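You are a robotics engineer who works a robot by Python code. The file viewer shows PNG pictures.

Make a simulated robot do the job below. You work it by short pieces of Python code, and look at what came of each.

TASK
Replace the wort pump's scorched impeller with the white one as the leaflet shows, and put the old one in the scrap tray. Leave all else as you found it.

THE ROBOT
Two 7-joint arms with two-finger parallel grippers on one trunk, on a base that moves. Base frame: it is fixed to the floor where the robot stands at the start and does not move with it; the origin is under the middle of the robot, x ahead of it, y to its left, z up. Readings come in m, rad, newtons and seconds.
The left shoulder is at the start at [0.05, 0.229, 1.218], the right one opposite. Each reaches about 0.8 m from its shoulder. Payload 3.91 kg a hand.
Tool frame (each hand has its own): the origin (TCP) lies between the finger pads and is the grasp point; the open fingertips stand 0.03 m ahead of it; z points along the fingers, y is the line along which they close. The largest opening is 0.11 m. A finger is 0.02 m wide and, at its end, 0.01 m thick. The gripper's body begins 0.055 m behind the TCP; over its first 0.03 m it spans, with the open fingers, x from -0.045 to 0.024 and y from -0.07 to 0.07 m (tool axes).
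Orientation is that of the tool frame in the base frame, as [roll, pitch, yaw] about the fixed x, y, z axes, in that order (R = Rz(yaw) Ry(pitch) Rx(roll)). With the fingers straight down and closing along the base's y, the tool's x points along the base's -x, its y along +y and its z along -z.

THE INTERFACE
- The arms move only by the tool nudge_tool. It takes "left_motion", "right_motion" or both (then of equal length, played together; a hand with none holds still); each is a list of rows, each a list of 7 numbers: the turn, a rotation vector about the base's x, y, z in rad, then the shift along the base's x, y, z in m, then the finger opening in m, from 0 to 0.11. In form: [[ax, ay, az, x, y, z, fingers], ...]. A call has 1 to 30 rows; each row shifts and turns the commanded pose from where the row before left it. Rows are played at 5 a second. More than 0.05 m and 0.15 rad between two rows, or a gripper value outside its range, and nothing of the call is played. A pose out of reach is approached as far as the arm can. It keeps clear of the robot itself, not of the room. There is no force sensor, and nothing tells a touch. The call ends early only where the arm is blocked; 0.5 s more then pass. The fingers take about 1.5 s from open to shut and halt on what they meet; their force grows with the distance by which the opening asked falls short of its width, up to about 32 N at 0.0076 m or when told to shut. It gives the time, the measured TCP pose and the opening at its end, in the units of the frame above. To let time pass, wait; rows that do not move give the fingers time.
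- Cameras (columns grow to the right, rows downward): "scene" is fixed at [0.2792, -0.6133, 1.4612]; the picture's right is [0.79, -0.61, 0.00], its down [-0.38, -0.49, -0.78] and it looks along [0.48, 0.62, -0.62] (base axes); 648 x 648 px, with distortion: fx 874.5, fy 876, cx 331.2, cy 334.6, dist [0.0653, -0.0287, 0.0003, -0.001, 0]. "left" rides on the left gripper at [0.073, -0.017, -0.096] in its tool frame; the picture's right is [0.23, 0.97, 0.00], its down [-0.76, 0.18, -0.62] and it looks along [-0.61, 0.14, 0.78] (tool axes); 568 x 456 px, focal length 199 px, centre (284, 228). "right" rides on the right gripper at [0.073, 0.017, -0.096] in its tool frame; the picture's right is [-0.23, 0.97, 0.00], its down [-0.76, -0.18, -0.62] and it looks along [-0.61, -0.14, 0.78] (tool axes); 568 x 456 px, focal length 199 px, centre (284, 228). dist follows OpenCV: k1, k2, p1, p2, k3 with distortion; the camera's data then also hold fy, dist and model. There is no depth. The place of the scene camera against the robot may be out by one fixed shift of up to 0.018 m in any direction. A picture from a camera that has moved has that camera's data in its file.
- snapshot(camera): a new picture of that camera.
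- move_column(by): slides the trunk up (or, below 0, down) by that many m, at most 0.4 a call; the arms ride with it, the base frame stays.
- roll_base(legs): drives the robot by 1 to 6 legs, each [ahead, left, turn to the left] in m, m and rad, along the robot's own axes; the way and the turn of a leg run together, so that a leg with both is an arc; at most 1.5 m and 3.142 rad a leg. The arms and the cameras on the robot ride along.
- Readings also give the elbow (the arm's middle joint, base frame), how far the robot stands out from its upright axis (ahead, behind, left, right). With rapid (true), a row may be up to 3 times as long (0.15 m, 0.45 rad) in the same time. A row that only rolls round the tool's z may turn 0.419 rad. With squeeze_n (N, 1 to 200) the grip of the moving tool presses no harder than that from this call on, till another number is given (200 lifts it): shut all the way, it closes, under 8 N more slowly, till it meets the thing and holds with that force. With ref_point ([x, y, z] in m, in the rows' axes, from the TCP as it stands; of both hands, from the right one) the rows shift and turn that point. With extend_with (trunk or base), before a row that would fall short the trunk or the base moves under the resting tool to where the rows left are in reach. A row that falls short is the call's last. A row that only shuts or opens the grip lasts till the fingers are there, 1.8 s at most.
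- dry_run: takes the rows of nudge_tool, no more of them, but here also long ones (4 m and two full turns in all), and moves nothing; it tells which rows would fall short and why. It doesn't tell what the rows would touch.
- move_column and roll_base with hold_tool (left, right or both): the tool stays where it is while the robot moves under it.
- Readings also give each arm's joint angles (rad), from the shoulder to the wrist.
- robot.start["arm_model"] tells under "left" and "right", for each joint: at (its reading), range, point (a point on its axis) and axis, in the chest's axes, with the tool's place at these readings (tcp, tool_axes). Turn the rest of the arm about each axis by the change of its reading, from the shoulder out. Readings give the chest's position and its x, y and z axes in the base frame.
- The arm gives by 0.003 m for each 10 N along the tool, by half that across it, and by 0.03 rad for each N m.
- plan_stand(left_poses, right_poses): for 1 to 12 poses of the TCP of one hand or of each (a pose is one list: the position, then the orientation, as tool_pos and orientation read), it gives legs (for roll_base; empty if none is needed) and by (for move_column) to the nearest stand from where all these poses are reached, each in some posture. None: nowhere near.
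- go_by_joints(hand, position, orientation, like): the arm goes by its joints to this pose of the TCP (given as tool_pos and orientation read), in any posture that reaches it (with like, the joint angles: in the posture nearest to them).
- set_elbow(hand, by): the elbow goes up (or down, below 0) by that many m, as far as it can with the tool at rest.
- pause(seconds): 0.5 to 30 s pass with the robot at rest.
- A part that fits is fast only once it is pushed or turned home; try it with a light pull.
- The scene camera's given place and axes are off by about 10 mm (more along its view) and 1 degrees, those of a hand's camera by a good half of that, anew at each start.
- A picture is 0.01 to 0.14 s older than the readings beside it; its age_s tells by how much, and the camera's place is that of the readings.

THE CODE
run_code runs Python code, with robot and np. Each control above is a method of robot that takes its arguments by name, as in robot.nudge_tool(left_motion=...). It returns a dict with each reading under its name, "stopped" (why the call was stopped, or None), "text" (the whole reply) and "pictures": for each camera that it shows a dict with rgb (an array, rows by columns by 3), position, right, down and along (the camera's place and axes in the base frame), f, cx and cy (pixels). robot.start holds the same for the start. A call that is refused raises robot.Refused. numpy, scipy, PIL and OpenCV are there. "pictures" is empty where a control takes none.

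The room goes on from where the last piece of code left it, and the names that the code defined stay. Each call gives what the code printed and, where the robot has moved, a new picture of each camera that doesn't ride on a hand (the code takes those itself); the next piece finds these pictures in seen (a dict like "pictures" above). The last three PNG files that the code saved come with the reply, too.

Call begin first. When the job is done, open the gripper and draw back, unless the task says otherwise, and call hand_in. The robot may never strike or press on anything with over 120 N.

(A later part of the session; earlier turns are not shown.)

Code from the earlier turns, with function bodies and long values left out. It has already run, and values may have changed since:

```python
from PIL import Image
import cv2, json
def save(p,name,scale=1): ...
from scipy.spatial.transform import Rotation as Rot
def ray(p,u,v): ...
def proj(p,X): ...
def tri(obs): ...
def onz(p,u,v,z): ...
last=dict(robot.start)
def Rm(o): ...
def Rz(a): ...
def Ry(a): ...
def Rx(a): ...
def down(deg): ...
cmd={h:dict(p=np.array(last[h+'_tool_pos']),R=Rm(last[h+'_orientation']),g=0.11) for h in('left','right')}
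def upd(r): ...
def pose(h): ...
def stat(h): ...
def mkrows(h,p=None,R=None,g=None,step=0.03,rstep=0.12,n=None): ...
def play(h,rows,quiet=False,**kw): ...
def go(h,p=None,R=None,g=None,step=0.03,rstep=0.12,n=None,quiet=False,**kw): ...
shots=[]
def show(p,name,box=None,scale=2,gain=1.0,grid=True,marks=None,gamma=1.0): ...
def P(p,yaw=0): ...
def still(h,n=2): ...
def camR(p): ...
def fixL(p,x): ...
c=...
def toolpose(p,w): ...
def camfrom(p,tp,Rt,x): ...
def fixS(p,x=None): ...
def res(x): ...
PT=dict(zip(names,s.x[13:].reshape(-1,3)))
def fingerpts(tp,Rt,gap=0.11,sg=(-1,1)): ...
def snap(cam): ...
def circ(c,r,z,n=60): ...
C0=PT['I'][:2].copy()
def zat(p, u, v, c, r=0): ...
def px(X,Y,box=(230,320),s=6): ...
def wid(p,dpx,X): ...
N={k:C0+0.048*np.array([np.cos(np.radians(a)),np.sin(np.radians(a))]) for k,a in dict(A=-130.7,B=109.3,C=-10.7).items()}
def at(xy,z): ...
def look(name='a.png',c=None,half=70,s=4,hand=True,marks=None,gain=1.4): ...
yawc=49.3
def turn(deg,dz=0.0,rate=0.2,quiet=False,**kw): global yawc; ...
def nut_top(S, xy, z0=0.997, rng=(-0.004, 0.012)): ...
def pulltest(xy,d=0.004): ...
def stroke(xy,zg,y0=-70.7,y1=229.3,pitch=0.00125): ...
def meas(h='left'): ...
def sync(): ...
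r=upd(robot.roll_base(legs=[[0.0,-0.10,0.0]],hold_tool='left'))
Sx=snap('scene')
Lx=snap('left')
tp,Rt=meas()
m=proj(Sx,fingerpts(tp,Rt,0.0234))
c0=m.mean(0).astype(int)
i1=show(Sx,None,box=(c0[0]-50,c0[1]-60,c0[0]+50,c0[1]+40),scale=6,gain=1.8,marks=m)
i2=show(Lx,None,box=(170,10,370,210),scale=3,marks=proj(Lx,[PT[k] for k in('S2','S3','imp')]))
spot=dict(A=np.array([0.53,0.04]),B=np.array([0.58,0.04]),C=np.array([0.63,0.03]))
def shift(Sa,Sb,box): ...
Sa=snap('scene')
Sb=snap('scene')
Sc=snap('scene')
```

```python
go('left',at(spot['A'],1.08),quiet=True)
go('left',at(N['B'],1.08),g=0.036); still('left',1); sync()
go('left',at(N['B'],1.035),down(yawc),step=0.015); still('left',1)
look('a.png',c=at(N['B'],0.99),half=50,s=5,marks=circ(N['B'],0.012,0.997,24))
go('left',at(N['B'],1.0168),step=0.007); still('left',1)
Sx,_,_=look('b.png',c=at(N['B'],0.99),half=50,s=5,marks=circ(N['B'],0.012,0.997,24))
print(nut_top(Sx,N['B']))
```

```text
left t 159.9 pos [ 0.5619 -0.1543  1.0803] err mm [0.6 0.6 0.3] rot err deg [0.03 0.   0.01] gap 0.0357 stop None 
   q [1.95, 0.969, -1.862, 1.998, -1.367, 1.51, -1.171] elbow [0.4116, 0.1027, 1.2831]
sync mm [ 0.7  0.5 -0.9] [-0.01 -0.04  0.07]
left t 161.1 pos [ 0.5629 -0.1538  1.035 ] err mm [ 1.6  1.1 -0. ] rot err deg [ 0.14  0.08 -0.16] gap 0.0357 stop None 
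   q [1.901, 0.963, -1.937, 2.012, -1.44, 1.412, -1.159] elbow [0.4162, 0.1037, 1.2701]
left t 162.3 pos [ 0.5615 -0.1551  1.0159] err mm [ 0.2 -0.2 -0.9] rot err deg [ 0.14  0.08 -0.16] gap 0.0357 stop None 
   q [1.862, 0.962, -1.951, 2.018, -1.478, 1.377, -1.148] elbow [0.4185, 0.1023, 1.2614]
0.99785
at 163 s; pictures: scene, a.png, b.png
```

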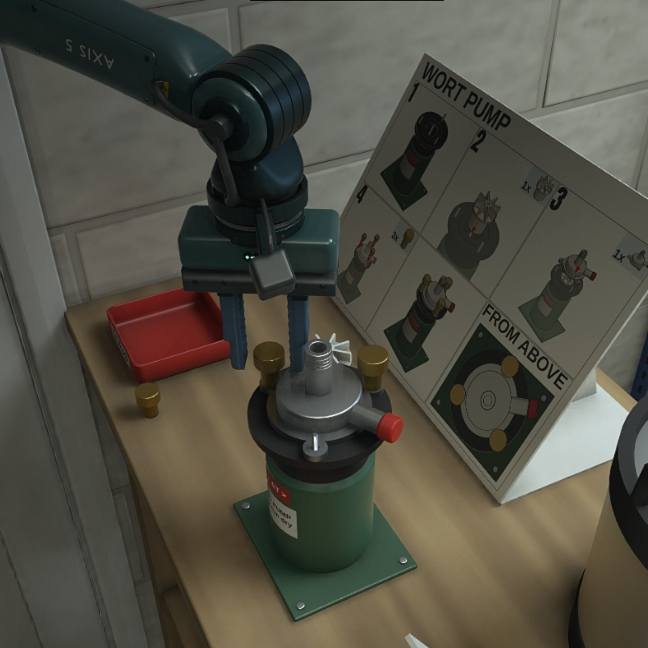

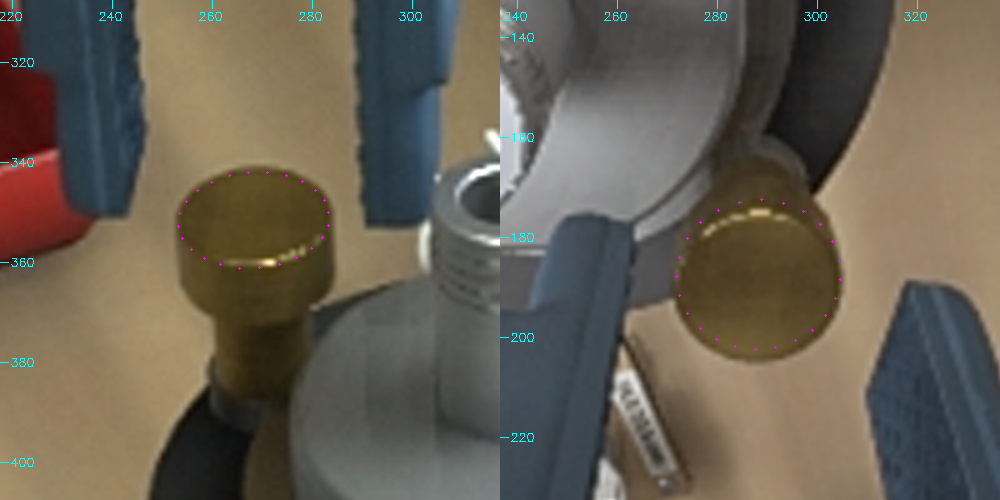

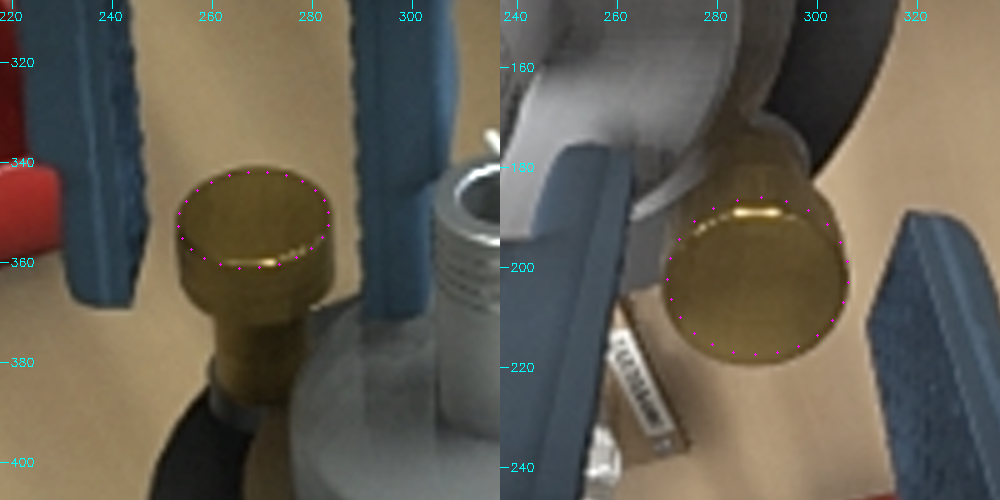

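```python
def qsync(w=0.7):
    p,R=meas(); d=p-cmd['left']['p']; e=Rot.from_matrix(R@cmd['left']['R'].T).as_rotvec()
    cmd['left']['p']=cmd['left']['p']+w*d; cmd['left']['R']=Rot.from_rotvec(w*e).as_matrix()@cmd['left']['R']; return d
def stroke(xy,zg,y0=-45,y1=255,pitch=0.0008,rate=0.25,**kw):
    if cmd['left']['g']!=0.034: go('left',g=0.034,quiet=True); still('left',1)
    qsync(); go('left',at(xy,zg),down(yawc),quiet=True)
    turn(y0-yawc,rate=0.4,quiet=True); still('left',1)
    d=qsync(0.5); go('left',at(xy,zg),down(yawc),quiet=True)
    go('left',g=0.0,quiet=True,**kw); still('left',1)
    turn(y1-y0,dz=pitch*(y1-y0)/360,rate=rate,quiet=True); still('left',1)
    print('pos',meas()[0],'gap',last['left_finger_gap'],'q7',last['left_joint angles'][6],'top',nut_top(snap('scene'),xy))
for i in range(5):
    stroke(N['B'],1.0168+i*0.00067)
turn(234-yawc,quiet=True) if False else None
_=look('a.png',c=at(N['B'],0.98),half=50,s=5)
```

```text
pos [ 0.5607 -0.1562  1.0177] gap 0.0238 q7 2.438 top 0.99845
pos [ 0.561  -0.1556  1.0195] gap 0.0237 q7 2.44 top 0.99895
pos [ 0.5613 -0.1552  1.0182] gap 0.0237 q7 2.436 top 0.9996
pos [ 0.561  -0.1553  1.0182] gap 0.024 q7 2.438 top 1.0003
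pos [ 0.5602 -0.1543  1.0198] gap 0.0236 q7 2.44 top 1.00085
at 217 s; pictures: scene, a.png
```

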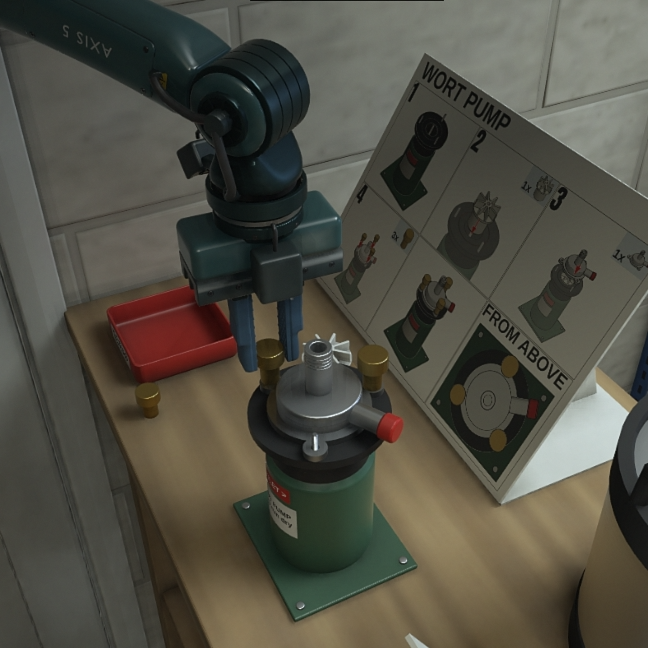

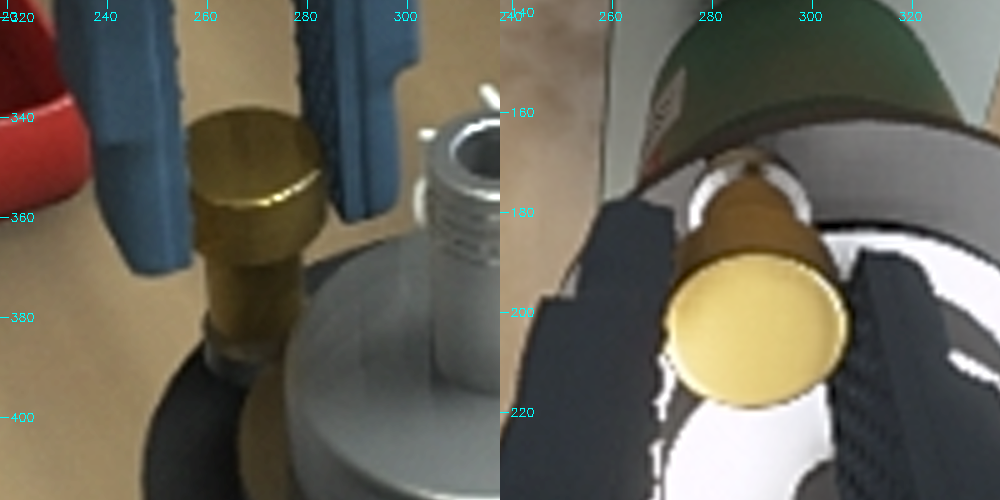

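```python
def lift_test(xy):
    qsync(); z=cmd['left']['p'][2]; z0=nut_top(snap('scene'),xy); zm0=meas()[0][2]
    go('left',at(xy,z+0.004),step=0.002,quiet=True); still('left'); z1=nut_top(snap('scene'),xy,rng=(-0.004,0.018))
    print('nut top',z0,'pulled',z1,'hand',zm0,meas()[0][2])
    free=z1-z0>0.0015
    if not free: go('left',at(xy,z),step=0.002,quiet=True)
    return free
def park(k,zc):
    global yawc
    go('left',at(N[k],1.04),step=0.004,quiet=True)
    go('left',at(N[k],1.10),step=0.02,quiet=True); still('left',1); qsync()
    turn(49.3-yawc,rate=0.3,quiet=True)
    go('left',at(spot[k],1.08),down(yawc))
    go('left',at(spot[k],0.88),quiet=True); still('left',1); qsync()
    go('left',at(spot[k],zc+0.005),down(yawc),step=0.008,quiet=True); still('left',1); qsync()
    for z in (zc+0.002,zc,zc-0.002):
        go('left',at(spot[k],z),quiet=True); still('left',1); print(round(z,4),meas()[0])
    return look('a.png',c=at(spot[k],0.82),half=50,s=5,marks=circ(spot[k],0.0075,0.8005,16))
if lift_test(N['B']): park('B',0.8515)
```

```text
nut top 1.00085 pulled 1.00385 hand 1.01977525054104 1.0224871721429527
left t 225.6 pos [0.5811 0.0407 1.0797] err mm [ 1.1  0.7 -0.3] rot err deg [ 0.2  -0.29  0.12] gap 0.0236 stop None 
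   q [1.843, 1.388, -1.712, 1.796, -1.497, 1.681, -1.749] elbow [0.3139, 0.173, 1.2361]
0.8535 [0.5789 0.0399 0.8535]
0.8515 [0.579  0.0395 0.8512]
0.8495 [0.579  0.0391 0.8504]
at 232 s; pictures: scene, a.png
```

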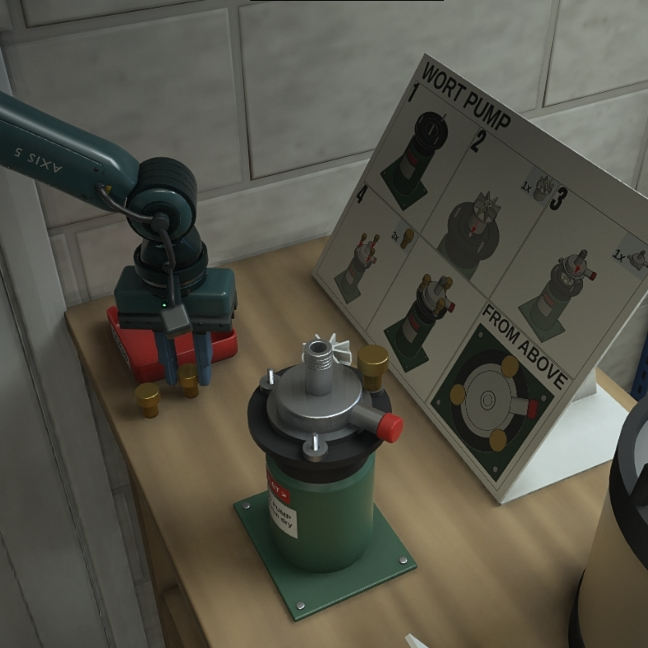

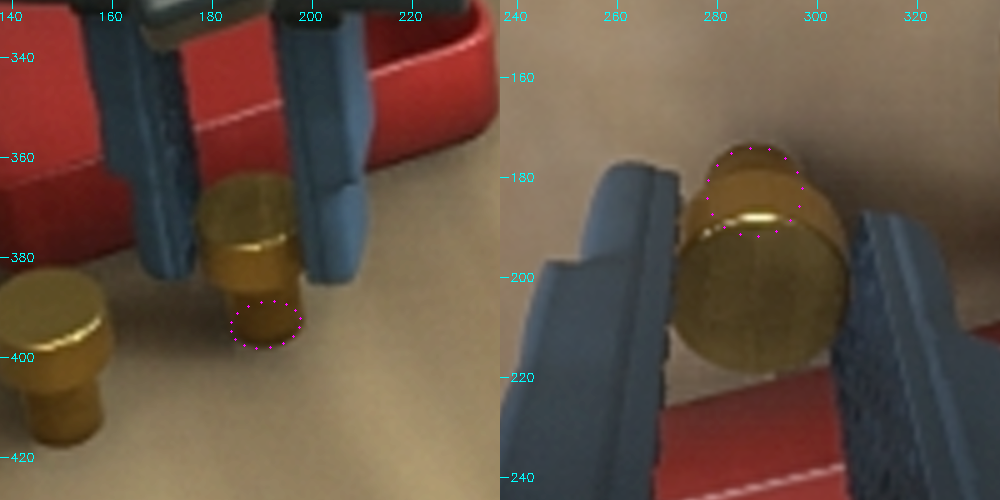

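```python
go('left',g=0.038,quiet=True); still('left',1); qsync()
go('left',at(spot['B'],0.90),step=0.012,quiet=True); still('left',1)
_,_,i1=look(None,c=at(spot['B'],0.82),half=50,s=5,marks=circ(spot['B'],0.012,0.8325,24))
go('left',at(spot['B'],1.08),quiet=True)
go('left',at(N['C'],1.08),g=0.034); still('left',1); qsync()
go('left',at(N['C'],1.035),down(yawc),step=0.015); still('left',1); qsync(0.5)
go('left',at(N['C'],1.0168),step=0.007); still('left',1)
Sx,_,i2=look(None,c=at(N['C'],0.99),half=50,s=5,marks=circ(N['C'],0.012,0.997,24))
print(nut_top(Sx,N['C']))
Image.fromarray(np.vstack([i1,i2])).save('a.png')
```

```text
left t 238.1 pos [ 0.6227 -0.2087  1.0788] err mm [-1.6  0.4 -1.2] rot err deg [-0.01  0.06  0.16] gap 0.0337 stop None 
   q [1.73, 0.735, -1.639, 1.703, -1.447, 1.59, -1.192] elbow [0.4655, 0.0481, 1.2602]
left t 239.5 pos [ 0.624  -0.2103  1.0344] err mm [-0.3 -1.2 -0.6] rot err deg [ 0.37  0.25 -0.39] gap 0.0337 stop None 
   q [1.653, 0.733, -1.676, 1.709, -1.518, 1.522, -1.199] elbow [0.4673, 0.0463, 1.2381]
left t 240.6 pos [ 0.6238 -0.209   1.0165] err mm [-0.5  0.1 -0.3] rot err deg [ 0.18  0.07 -0.14] gap 0.0337 stop None 
   q [1.621, 0.731, -1.688, 1.707, -1.546, 1.491, -1.197] elbow [0.4705, 0.0458, 1.2336]
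0.9977
at 241 s; pictures: scene, a.png
```

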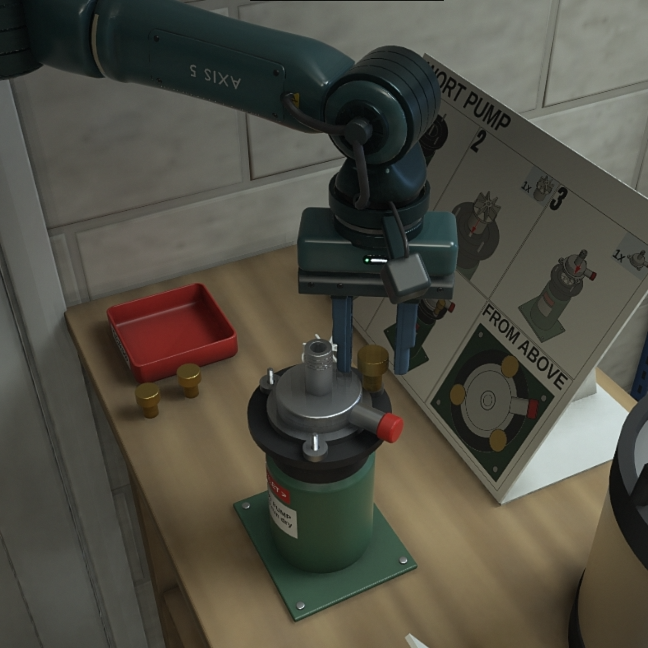

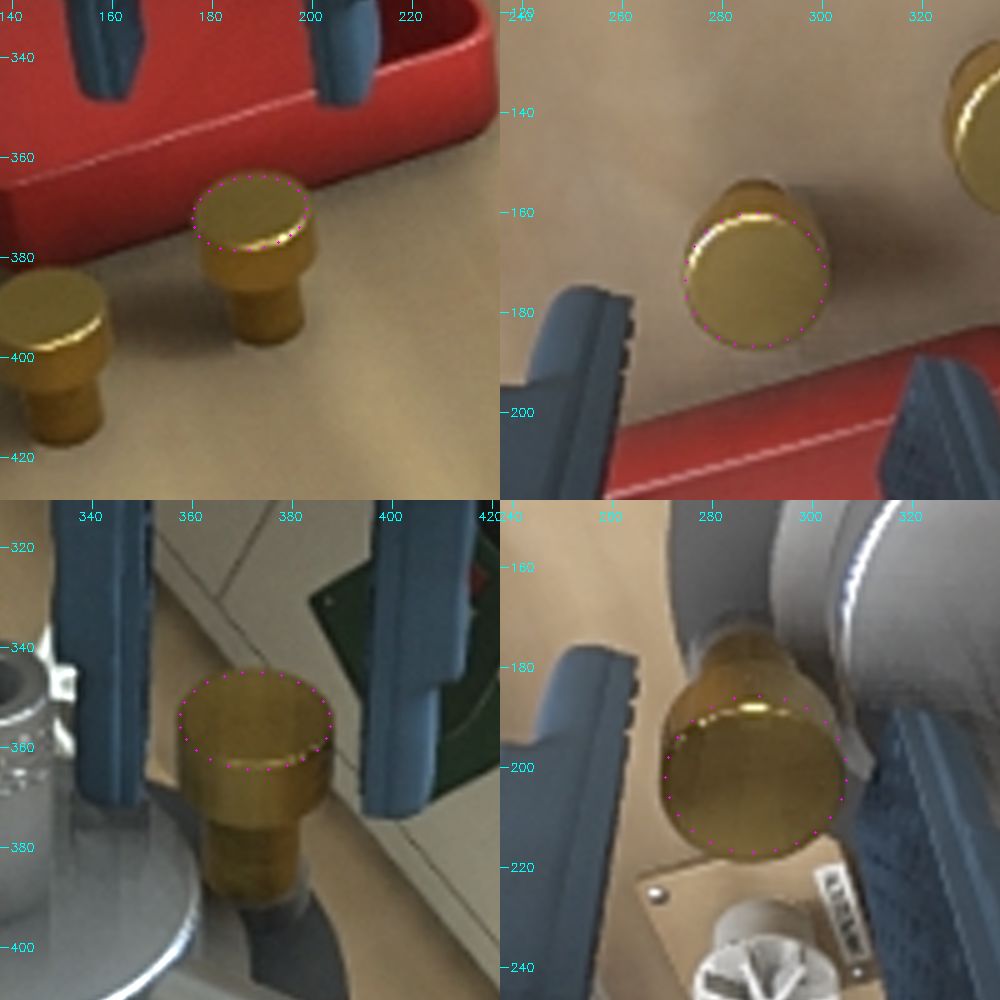

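```python
for i in range(5):
    stroke(N['C'],1.0168+i*0.00067,y0=-42,y1=258)
if lift_test(N['C']): park('C',0.8515)
```

```text
pos [ 0.6242 -0.2096  1.0184] gap 0.0237 q7 2.452 top 0.99805
pos [ 0.6246 -0.2086  1.0178] gap 0.0237 q7 2.456 top 0.99875
pos [ 0.624  -0.2083  1.019 ] gap 0.0239 q7 2.449 top 0.9996
pos [ 0.6245 -0.2088  1.02  ] gap 0.0237 q7 2.445 top 1.0002
pos [ 0.6242 -0.2093  1.0199] gap 0.0237 q7 2.449 top 1.00055
nut top 1.00055 pulled 1.0035 hand 1.0198511192617863 1.0234252803576136
left t 302.9 pos [0.6311 0.0322 1.0792] err mm [ 1.1  2.2 -0.8] rot err deg [ 0.13 -0.38  0.18] gap 0.0237 stop None 
   q [1.454, 1.223, -1.272, 1.602, -1.611, 1.754, -1.789] elbow [0.3632, 0.1539, 1.2133]
0.8535 [0.6301 0.0297 0.8532]
0.8515 [0.6308 0.0297 0.8519]
0.8495 [0.6306 0.03   0.8507]
at 309 s; pictures: scene, a.png
```

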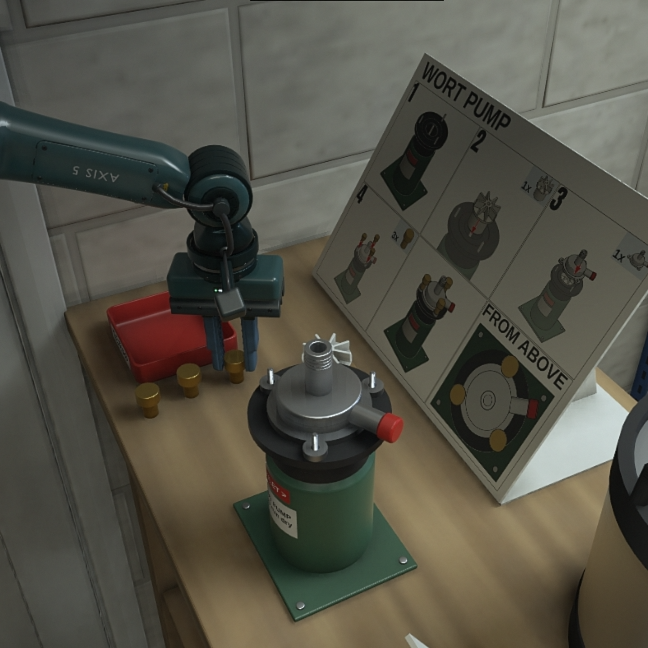

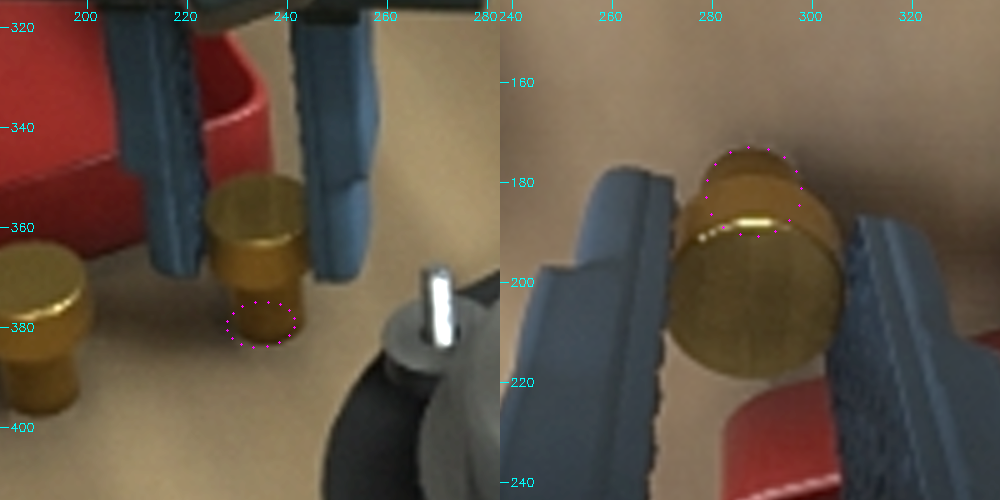

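```python
go('left',g=0.038,quiet=True); still('left',1); qsync()
go('left',at(spot['C'],0.90),step=0.012,quiet=True); still('left',1)
_,_,i1=look(None,c=at(spot['C'],0.82),half=70,s=4,marks=circ(spot['C'],0.012,0.8325,24))
go('left',at(spot['C'],1.09),quiet=True)
go('left',at(C0,1.09),g=0.038); still('left',1); qsync()
go('left',at(C0,1.06),down(yawc),step=0.015); still('left',1); qsync(0.5)
go('left',at(C0,1.021),step=0.01); still('left',1)
Sref0,Lref0,i2=look(None,c=at(C0,0.98),half=70,s=4,marks=circ(C0,0.0105,1.023,24))
Image.fromarray(np.vstack([i1,i2])).save('a.png'); print(meas())
```

```text
left t 315.5 pos [ 0.5776 -0.2013  1.0895] err mm [ 0.5 -1.1 -0.5] rot err deg [ 0.04  0.13 -0.04] gap 0.0376 stop None 
   q [1.525, 0.808, -1.321, 1.897, -1.529, 1.789, -1.075] elbow [0.4549, 0.0673, 1.2159]
left t 316.7 pos [ 0.576  -0.1995  1.0597] err mm [-1.1  0.7 -0.3] rot err deg [-0.21 -0.16  0.35] gap 0.0376 stop None 
   q [1.466, 0.827, -1.346, 1.922, -1.59, 1.73, -1.072] elbow [0.4517, 0.0715, 1.1994]
left t 318.4 pos [ 0.5772 -0.2009  1.0203] err mm [ 0.1 -0.7 -0.7] rot err deg [-0.12 -0.06  0.18] gap 0.0376 stop None 
   q [1.393, 0.834, -1.384, 1.925, -1.667, 1.658, -1.082] elbow [0.4489, 0.0725, 1.1858]
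(array([ 0.5768, -0.2006,  1.0204]), array([[-0.6479, -0.7617,  0.0031],
       [-0.7617,  0.6479, -0.0033],
       [ 0.0005, -0.0044, -1.    ]]))
at 319 s; pictures: scene, a.png
```

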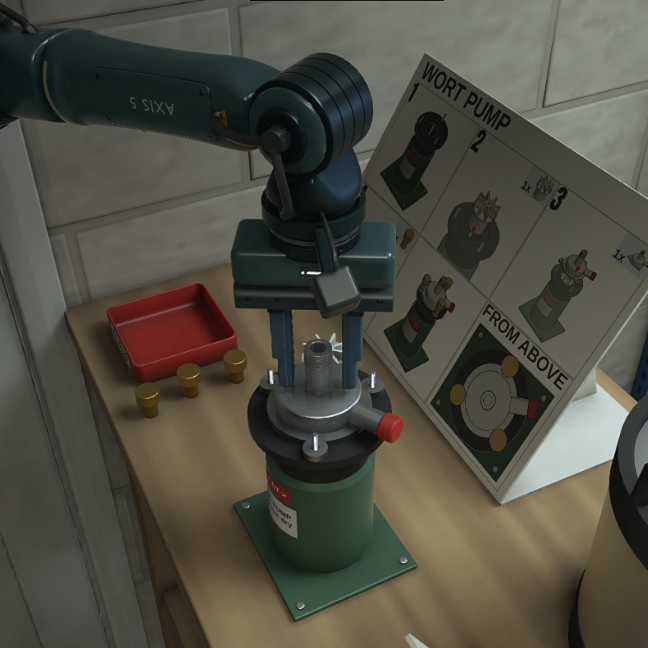

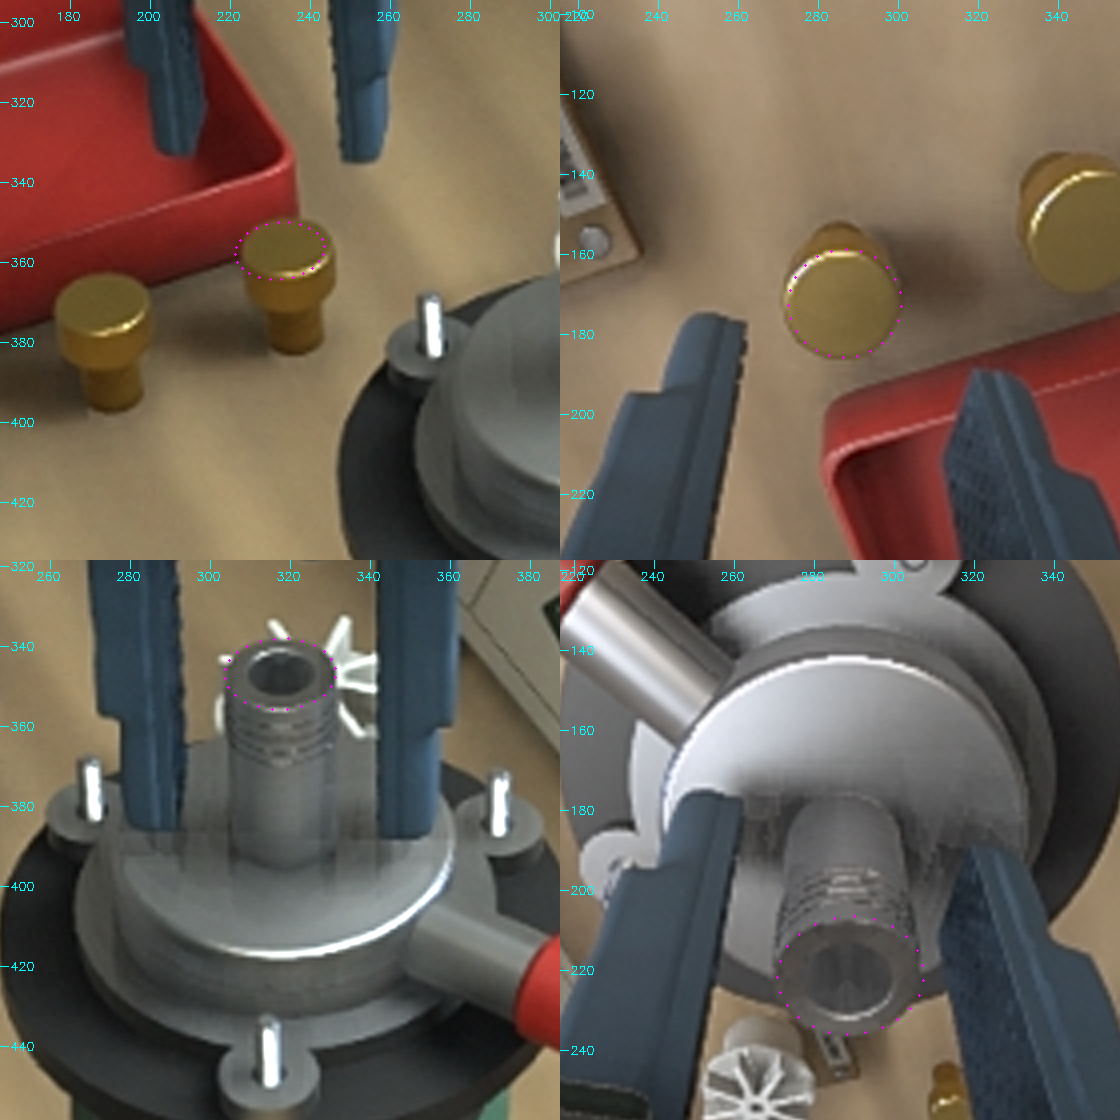

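```python
go('left',g=0.0,quiet=True); still('left',2); stat('left')
Sref,Lref,i1=look(None,c=at(C0,0.975),half=80,s=3.5)
cover_ref=meas(); print(cover_ref)
for z in (1.024,1.028,1.034,1.042):
    go('left',at(C0,z),step=0.002,quiet=True); still('left',1); print(z,meas()[0])
_,_,i2=look(None,c=at(C0,0.975),half=80,s=3.5)
Image.fromarray(np.vstack([i1,i2])).save('a.png')
```

```text
left t 320.1 pos [ 0.5777 -0.2014  1.0208] err mm [ 0.6 -1.2 -0.2] rot err deg [ 0.04 -0.05  0.01] gap 0.0199 stop None 
   q [1.395, 0.831, -1.384, 1.922, -1.663, 1.662, -1.082] elbow [0.4482, 0.0718, 1.1839]
(array([ 0.5775, -0.2005,  1.0209]), array([[-0.6487, -0.761 ,  0.0016],
       [-0.761 ,  0.6487, -0.0018],
       [ 0.0003, -0.0024, -1.    ]]))
1.024 [ 0.5776 -0.1999  1.0223]
1.028 [ 0.5773 -0.1988  1.0268]
1.034 [ 0.5782 -0.1992  1.0331]
1.042 [ 0.5778 -0.1998  1.0421]
at 325 s; pictures: scene, a.png
```

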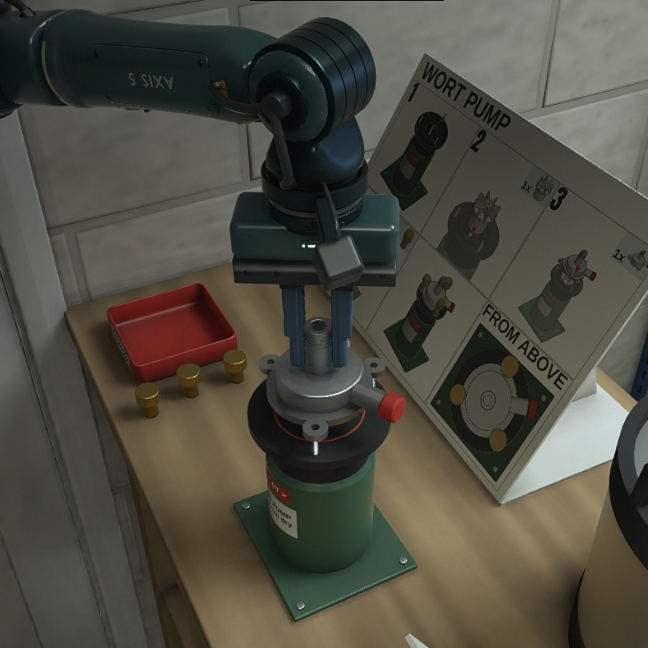

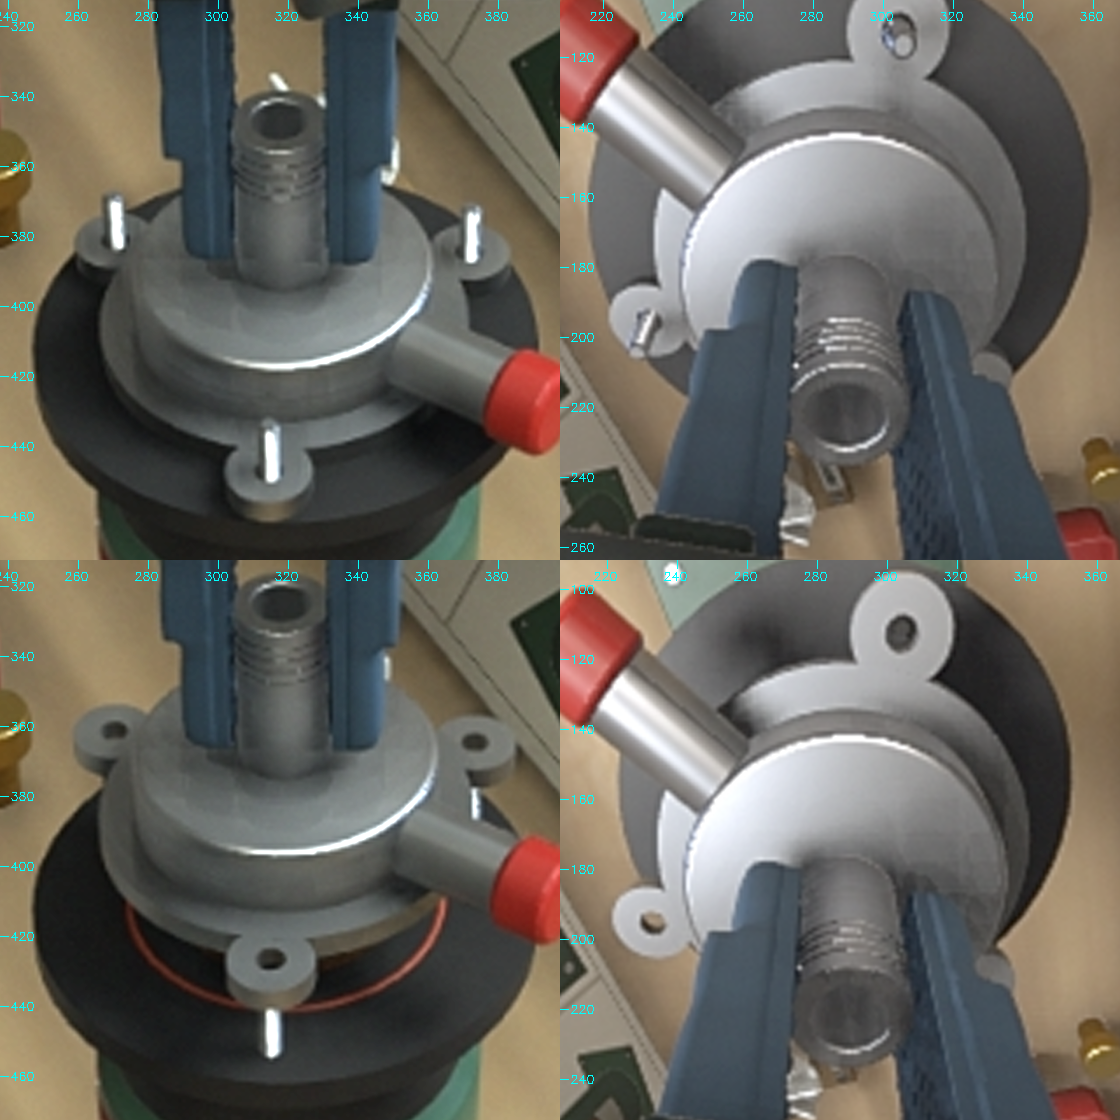

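```python
go('left',at(C0,1.07),step=0.006,quiet=True)
go('left',at(C0,1.11),step=0.015,quiet=True); still('left',1)
look('a.png',c=at(C0,0.99),half=90,s=3.2)
CS=np.array([0.572,-0.045])
go('left',at(CS,1.11),step=0.02); still('left',1); qsync()
go('left',at(CS,0.89),down(yawc),step=0.02); still('left',1); qsync()
_=look('b.png',c=at(CS,0.83),half=110,s=2.6)
```

```text
left t 329.6 pos [ 0.5724 -0.0445  1.11  ] err mm [0.4 0.5 0. ] rot err deg [-0.03 -0.14  0.01] gap 0.0199 stop None 
   q [1.566, 1.234, -1.302, 1.918, -1.48, 1.815, -1.463] elbow [0.3579, 0.1508, 1.2266]
left t 332.7 pos [ 0.5741 -0.0457  0.8891] err mm [ 2.1 -0.7 -0.9] rot err deg [-0.02 -0.11 -0.22] gap 0.0199 stop None 
   q [1.171, 1.189, -1.541, 1.84, -1.813, 1.281, -1.48] elbow [0.3598, 0.1442, 1.1652]
at 333 s; pictures: scene, a.png, b.png
```

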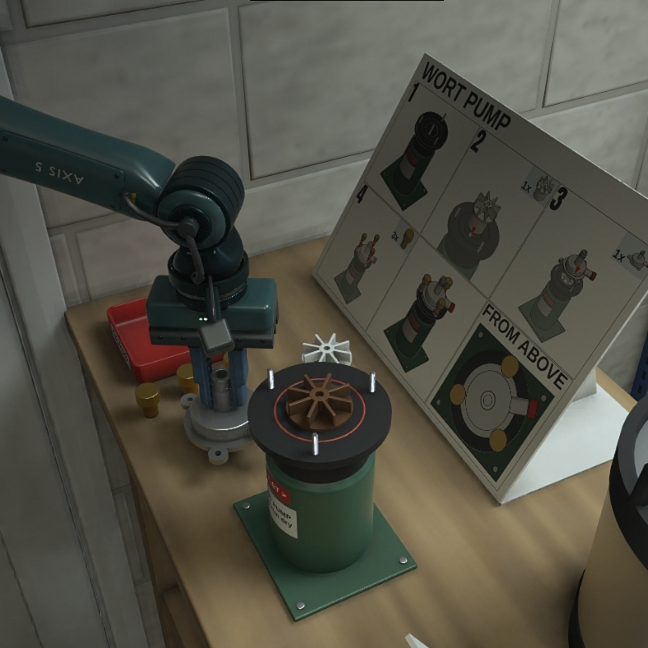

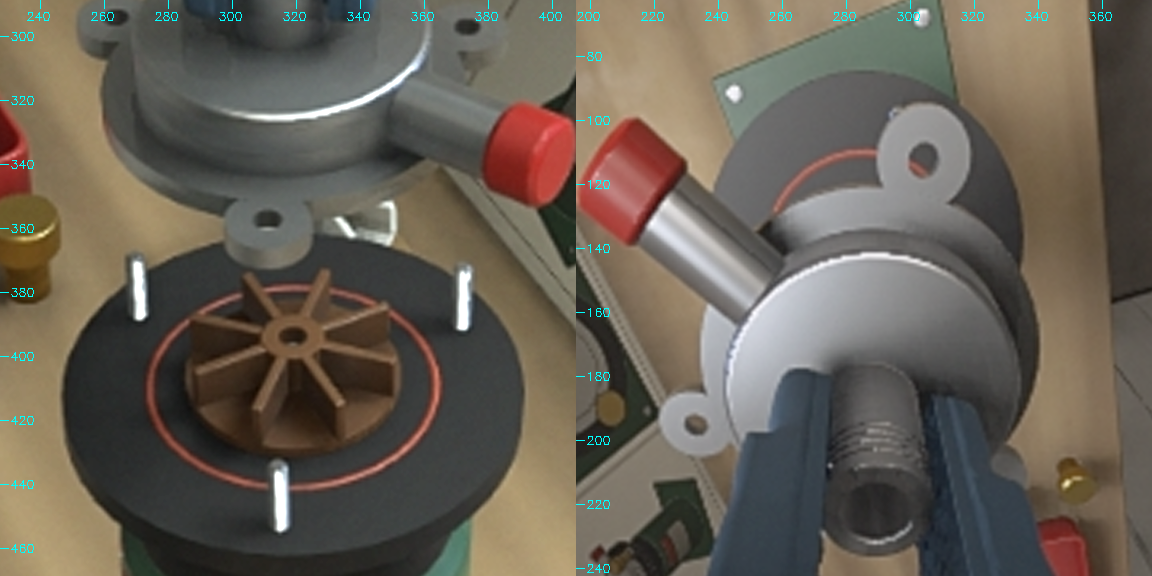

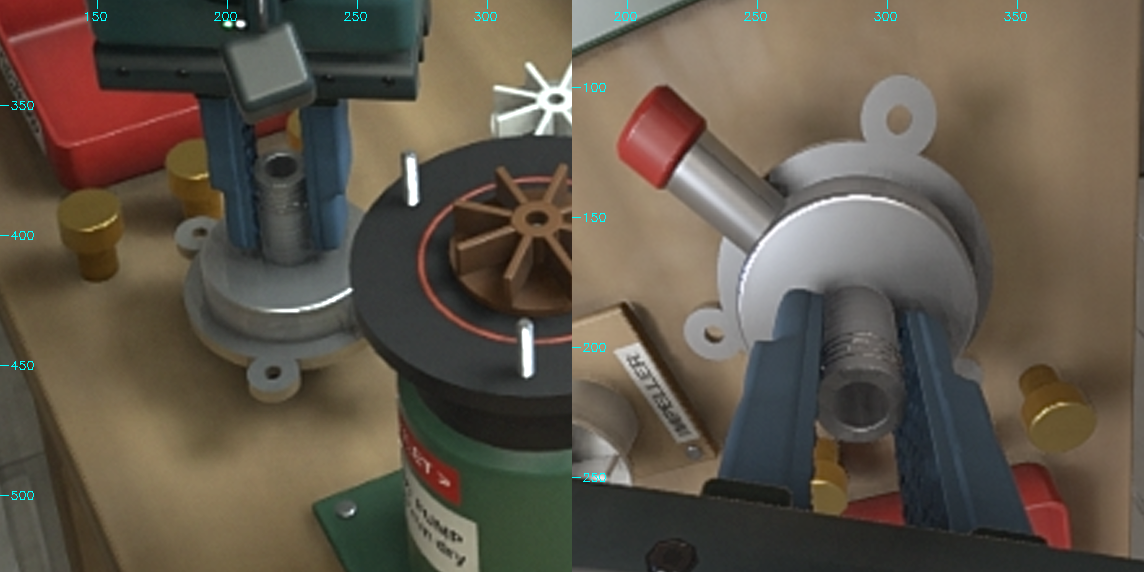

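```python
go('left',at(CS,0.869),down(yawc),step=0.007,quiet=True); still('left',1); qsync()
for z in (0.866,0.864,0.862,0.8605):
    go('left',at(CS,z),quiet=True); still('left',1); print(z,meas()[0])
Sc1,Lc1,i1=look(None,c=at(CS,0.83),half=80,s=3.5)
cover_put=meas()
go('left',g=0.04,quiet=True); still('left',1); qsync()
Sc2,Lc2,i2=look(None,c=at(CS,0.83),half=80,s=3.5)
Image.fromarray(np.vstack([i1,i2])).save('a.png')
go('left',at(CS,0.93),step=0.012,quiet=True)
go('left',at(CS,1.06),quiet=True); still('left',1); qsync()
```

```text
0.866 [ 0.5713 -0.0463  0.8661]
0.864 [ 0.5719 -0.0467  0.8641]
0.862 [ 0.5729 -0.0461  0.8621]
0.8605 [ 0.5719 -0.0451  0.8611]
at 342 s; pictures: scene, a.png
```

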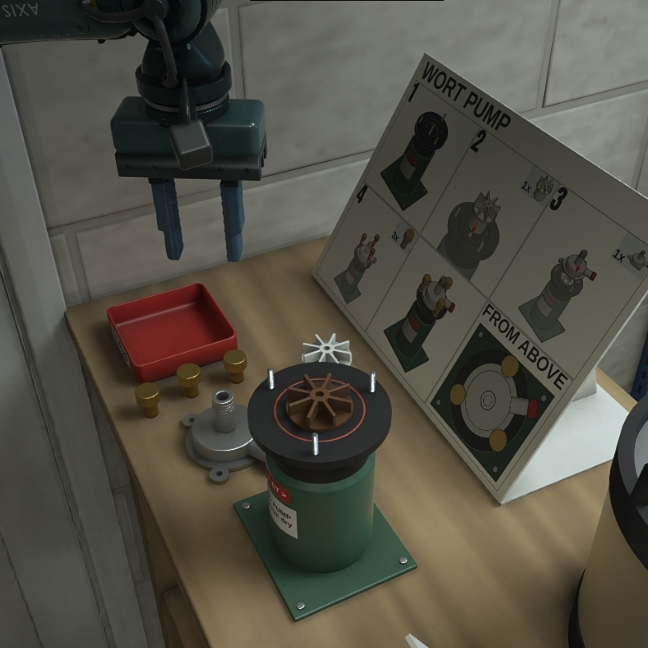

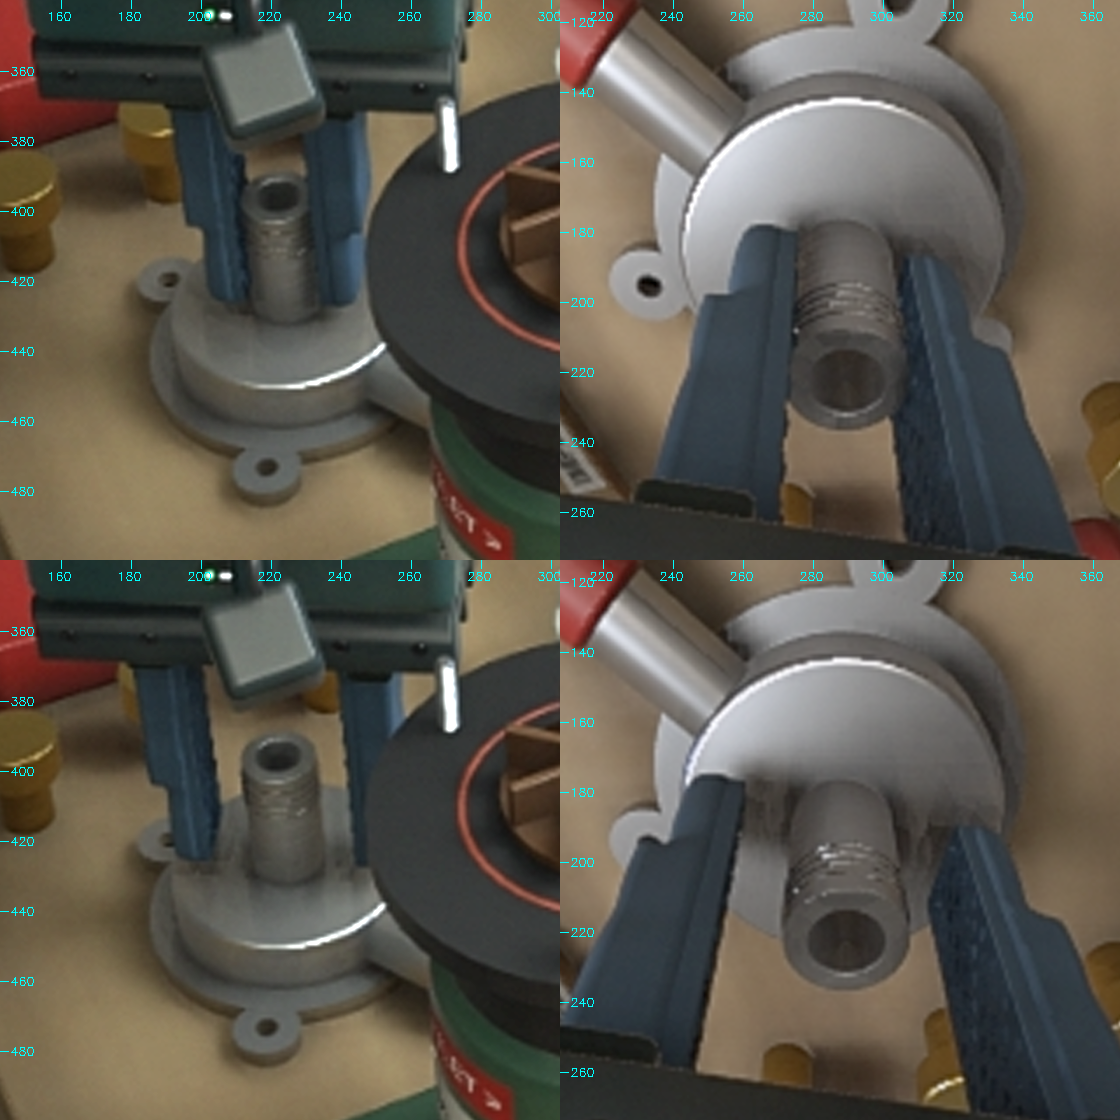

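```python
go('left',at(C0,1.06),g=0.065); still('left',1); qsync()
go('left',at(C0,1.035),down(yawc),step=0.015); still('left',1)
Si=snap('scene'); Li=snap('left')
show(Si,'a.png',box=(255,325,390,465),scale=8,gain=1.6)
show(Li,'b.png',box=(220,100,350,230),scale=8,gain=1.2)
print(tri([(Si,319.3,393.8),(Li,*proj(Li,at(C0,0.977))[0])]))
```

```text
left t 343.8 pos [ 0.5782 -0.1996  1.0619] err mm [1.1 0.6 1.9] rot err deg [0.17 0.14 0.08] gap 0.0648 stop None 
   q [1.543, 0.827, -1.424, 1.911, -1.546, 1.698, -1.079] elbow [0.4522, 0.0725, 1.2136]
left t 344.9 pos [ 0.5774 -0.2006  1.0339] err mm [ 0.3 -0.4 -1.1] rot err deg [ 0.07 -0.01  0.29] gap 0.0648 stop None 
   q [1.494, 0.831, -1.447, 1.918, -1.597, 1.653, -1.073] elbow [0.4502, 0.0704, 1.2021]
(array([ 0.5779, -0.1993,  0.974 ]), [0.0004, 0.0004])
at 345 s; pictures: scene, a.png, b.png
```

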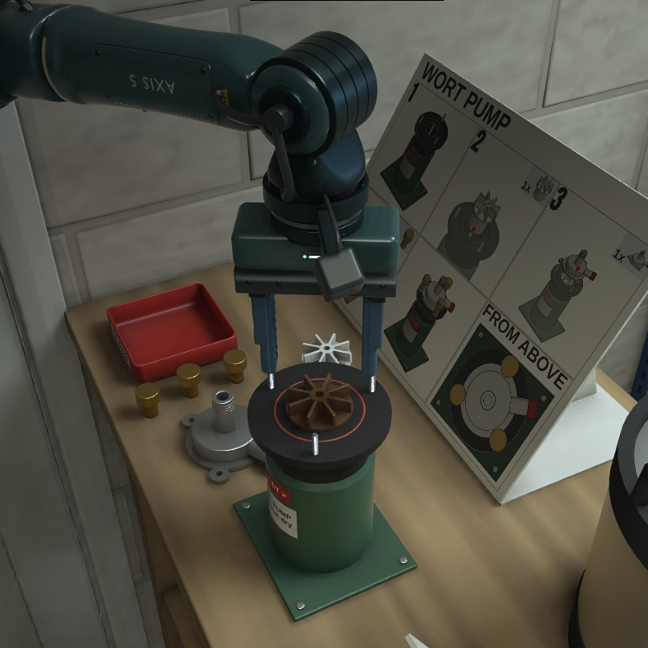

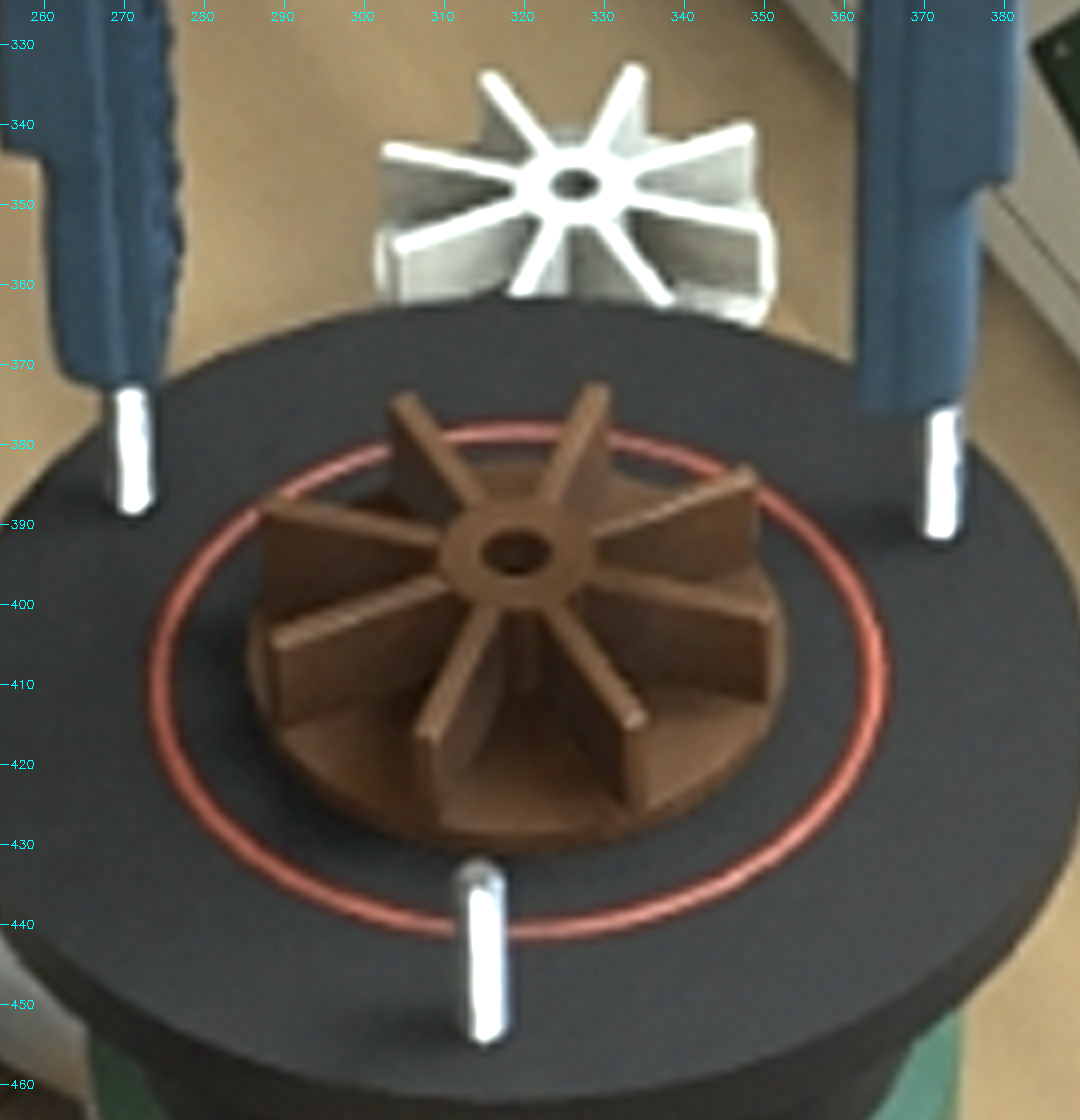

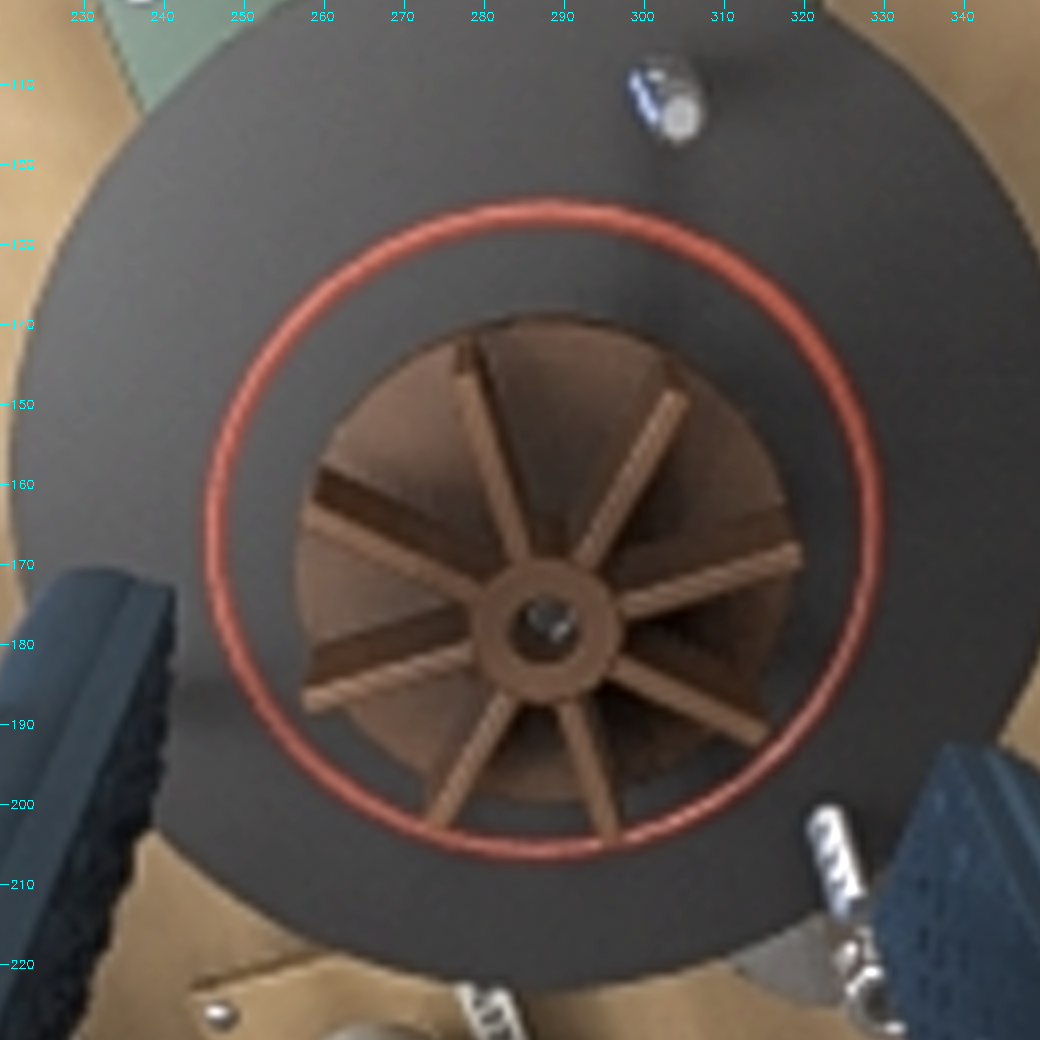

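```python
def P8(X,Y,box): return (box[0]+(X+.5)/8-.5, box[1]+(Y+.5)/8-.5)
bs=(255,325); bl=(220,100)
zt_=zat(Si,*P8(517,553,bs),C0); print('top z',zt_)
cS=onz(Si,*P8(517,553,bs),zt_); print(cS, onz(Li,*P8(546,630,bl),zt_))
for X,Y in [(400,396),(599,385),(751,474),(770,610),(636,722),(427,735),(274,641),(262,508)]:
    v=onz(Si,*P8(X,Y,bs),zt_)-cS; print(round(np.hypot(*v[:2]),4),round(np.degrees(np.arctan2(v[1],v[0])),1),end=' | ')
print()
print('disc d',wid(Si,(790-247)/8,at(C0,0.963)),'disc top',zat(Si,*P8(525,836,bs),C0,0.0265),'disc bottom',zat(Si,*P8(525,858,bs),C0,0.0265),'hole',wid(Si,70/8,at(C0,0.975)))
print('stud A base',zat(Si,*P8(486,1045,bs),N['A'],0.0025),'top',zat(Si,*P8(479,868,bs),N['A'],0))
IM=np.array([0.7033,-0.0414]); zi=zat(Si,*P8(574,184,bs),IM); cI=onz(Si,*P8(574,184,bs),zi); print('spare',cI)
for X,Y in [(484,74),(637,66),(751,130),(763,221),(668,303),(396,245),(383,148)]:
    v=onz(Si,*P8(X,Y,bs),zi)-cI; print(round(np.hypot(*v[:2]),4),round(np.degrees(np.arctan2(v[1],v[0])),1),end=' | ')
```

```text
top z 0.9751782024875963
[ 0.5774 -0.2004  0.9752] [ 0.5776 -0.1995  0.9752]
0.0265 79.8 | 0.0263 34.7 | 0.0259 -11.3 | 0.0262 -56.2 | 0.0267 -101.5 | 0.027 -145.5 | 0.0266 170.4 | 0.0263 127.5 | 
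disc d 0.05421982485024979 disc top 0.9624384423194285 disc bottom 0.9594561460350741 hole 0.006914693285614699
stud A base 0.9586562407749049 top 0.979602620763725
spare [ 0.7035 -0.0416  0.8552]
0.0264 80.2 | 0.0263 33.9 | 0.026 -12.3 | 0.026 -55.0 | 0.0272 -100.7 | 0.0263 170.5 | 0.0266 125.6 |
at 345 s; pictures: none, as the robot has not moved
```

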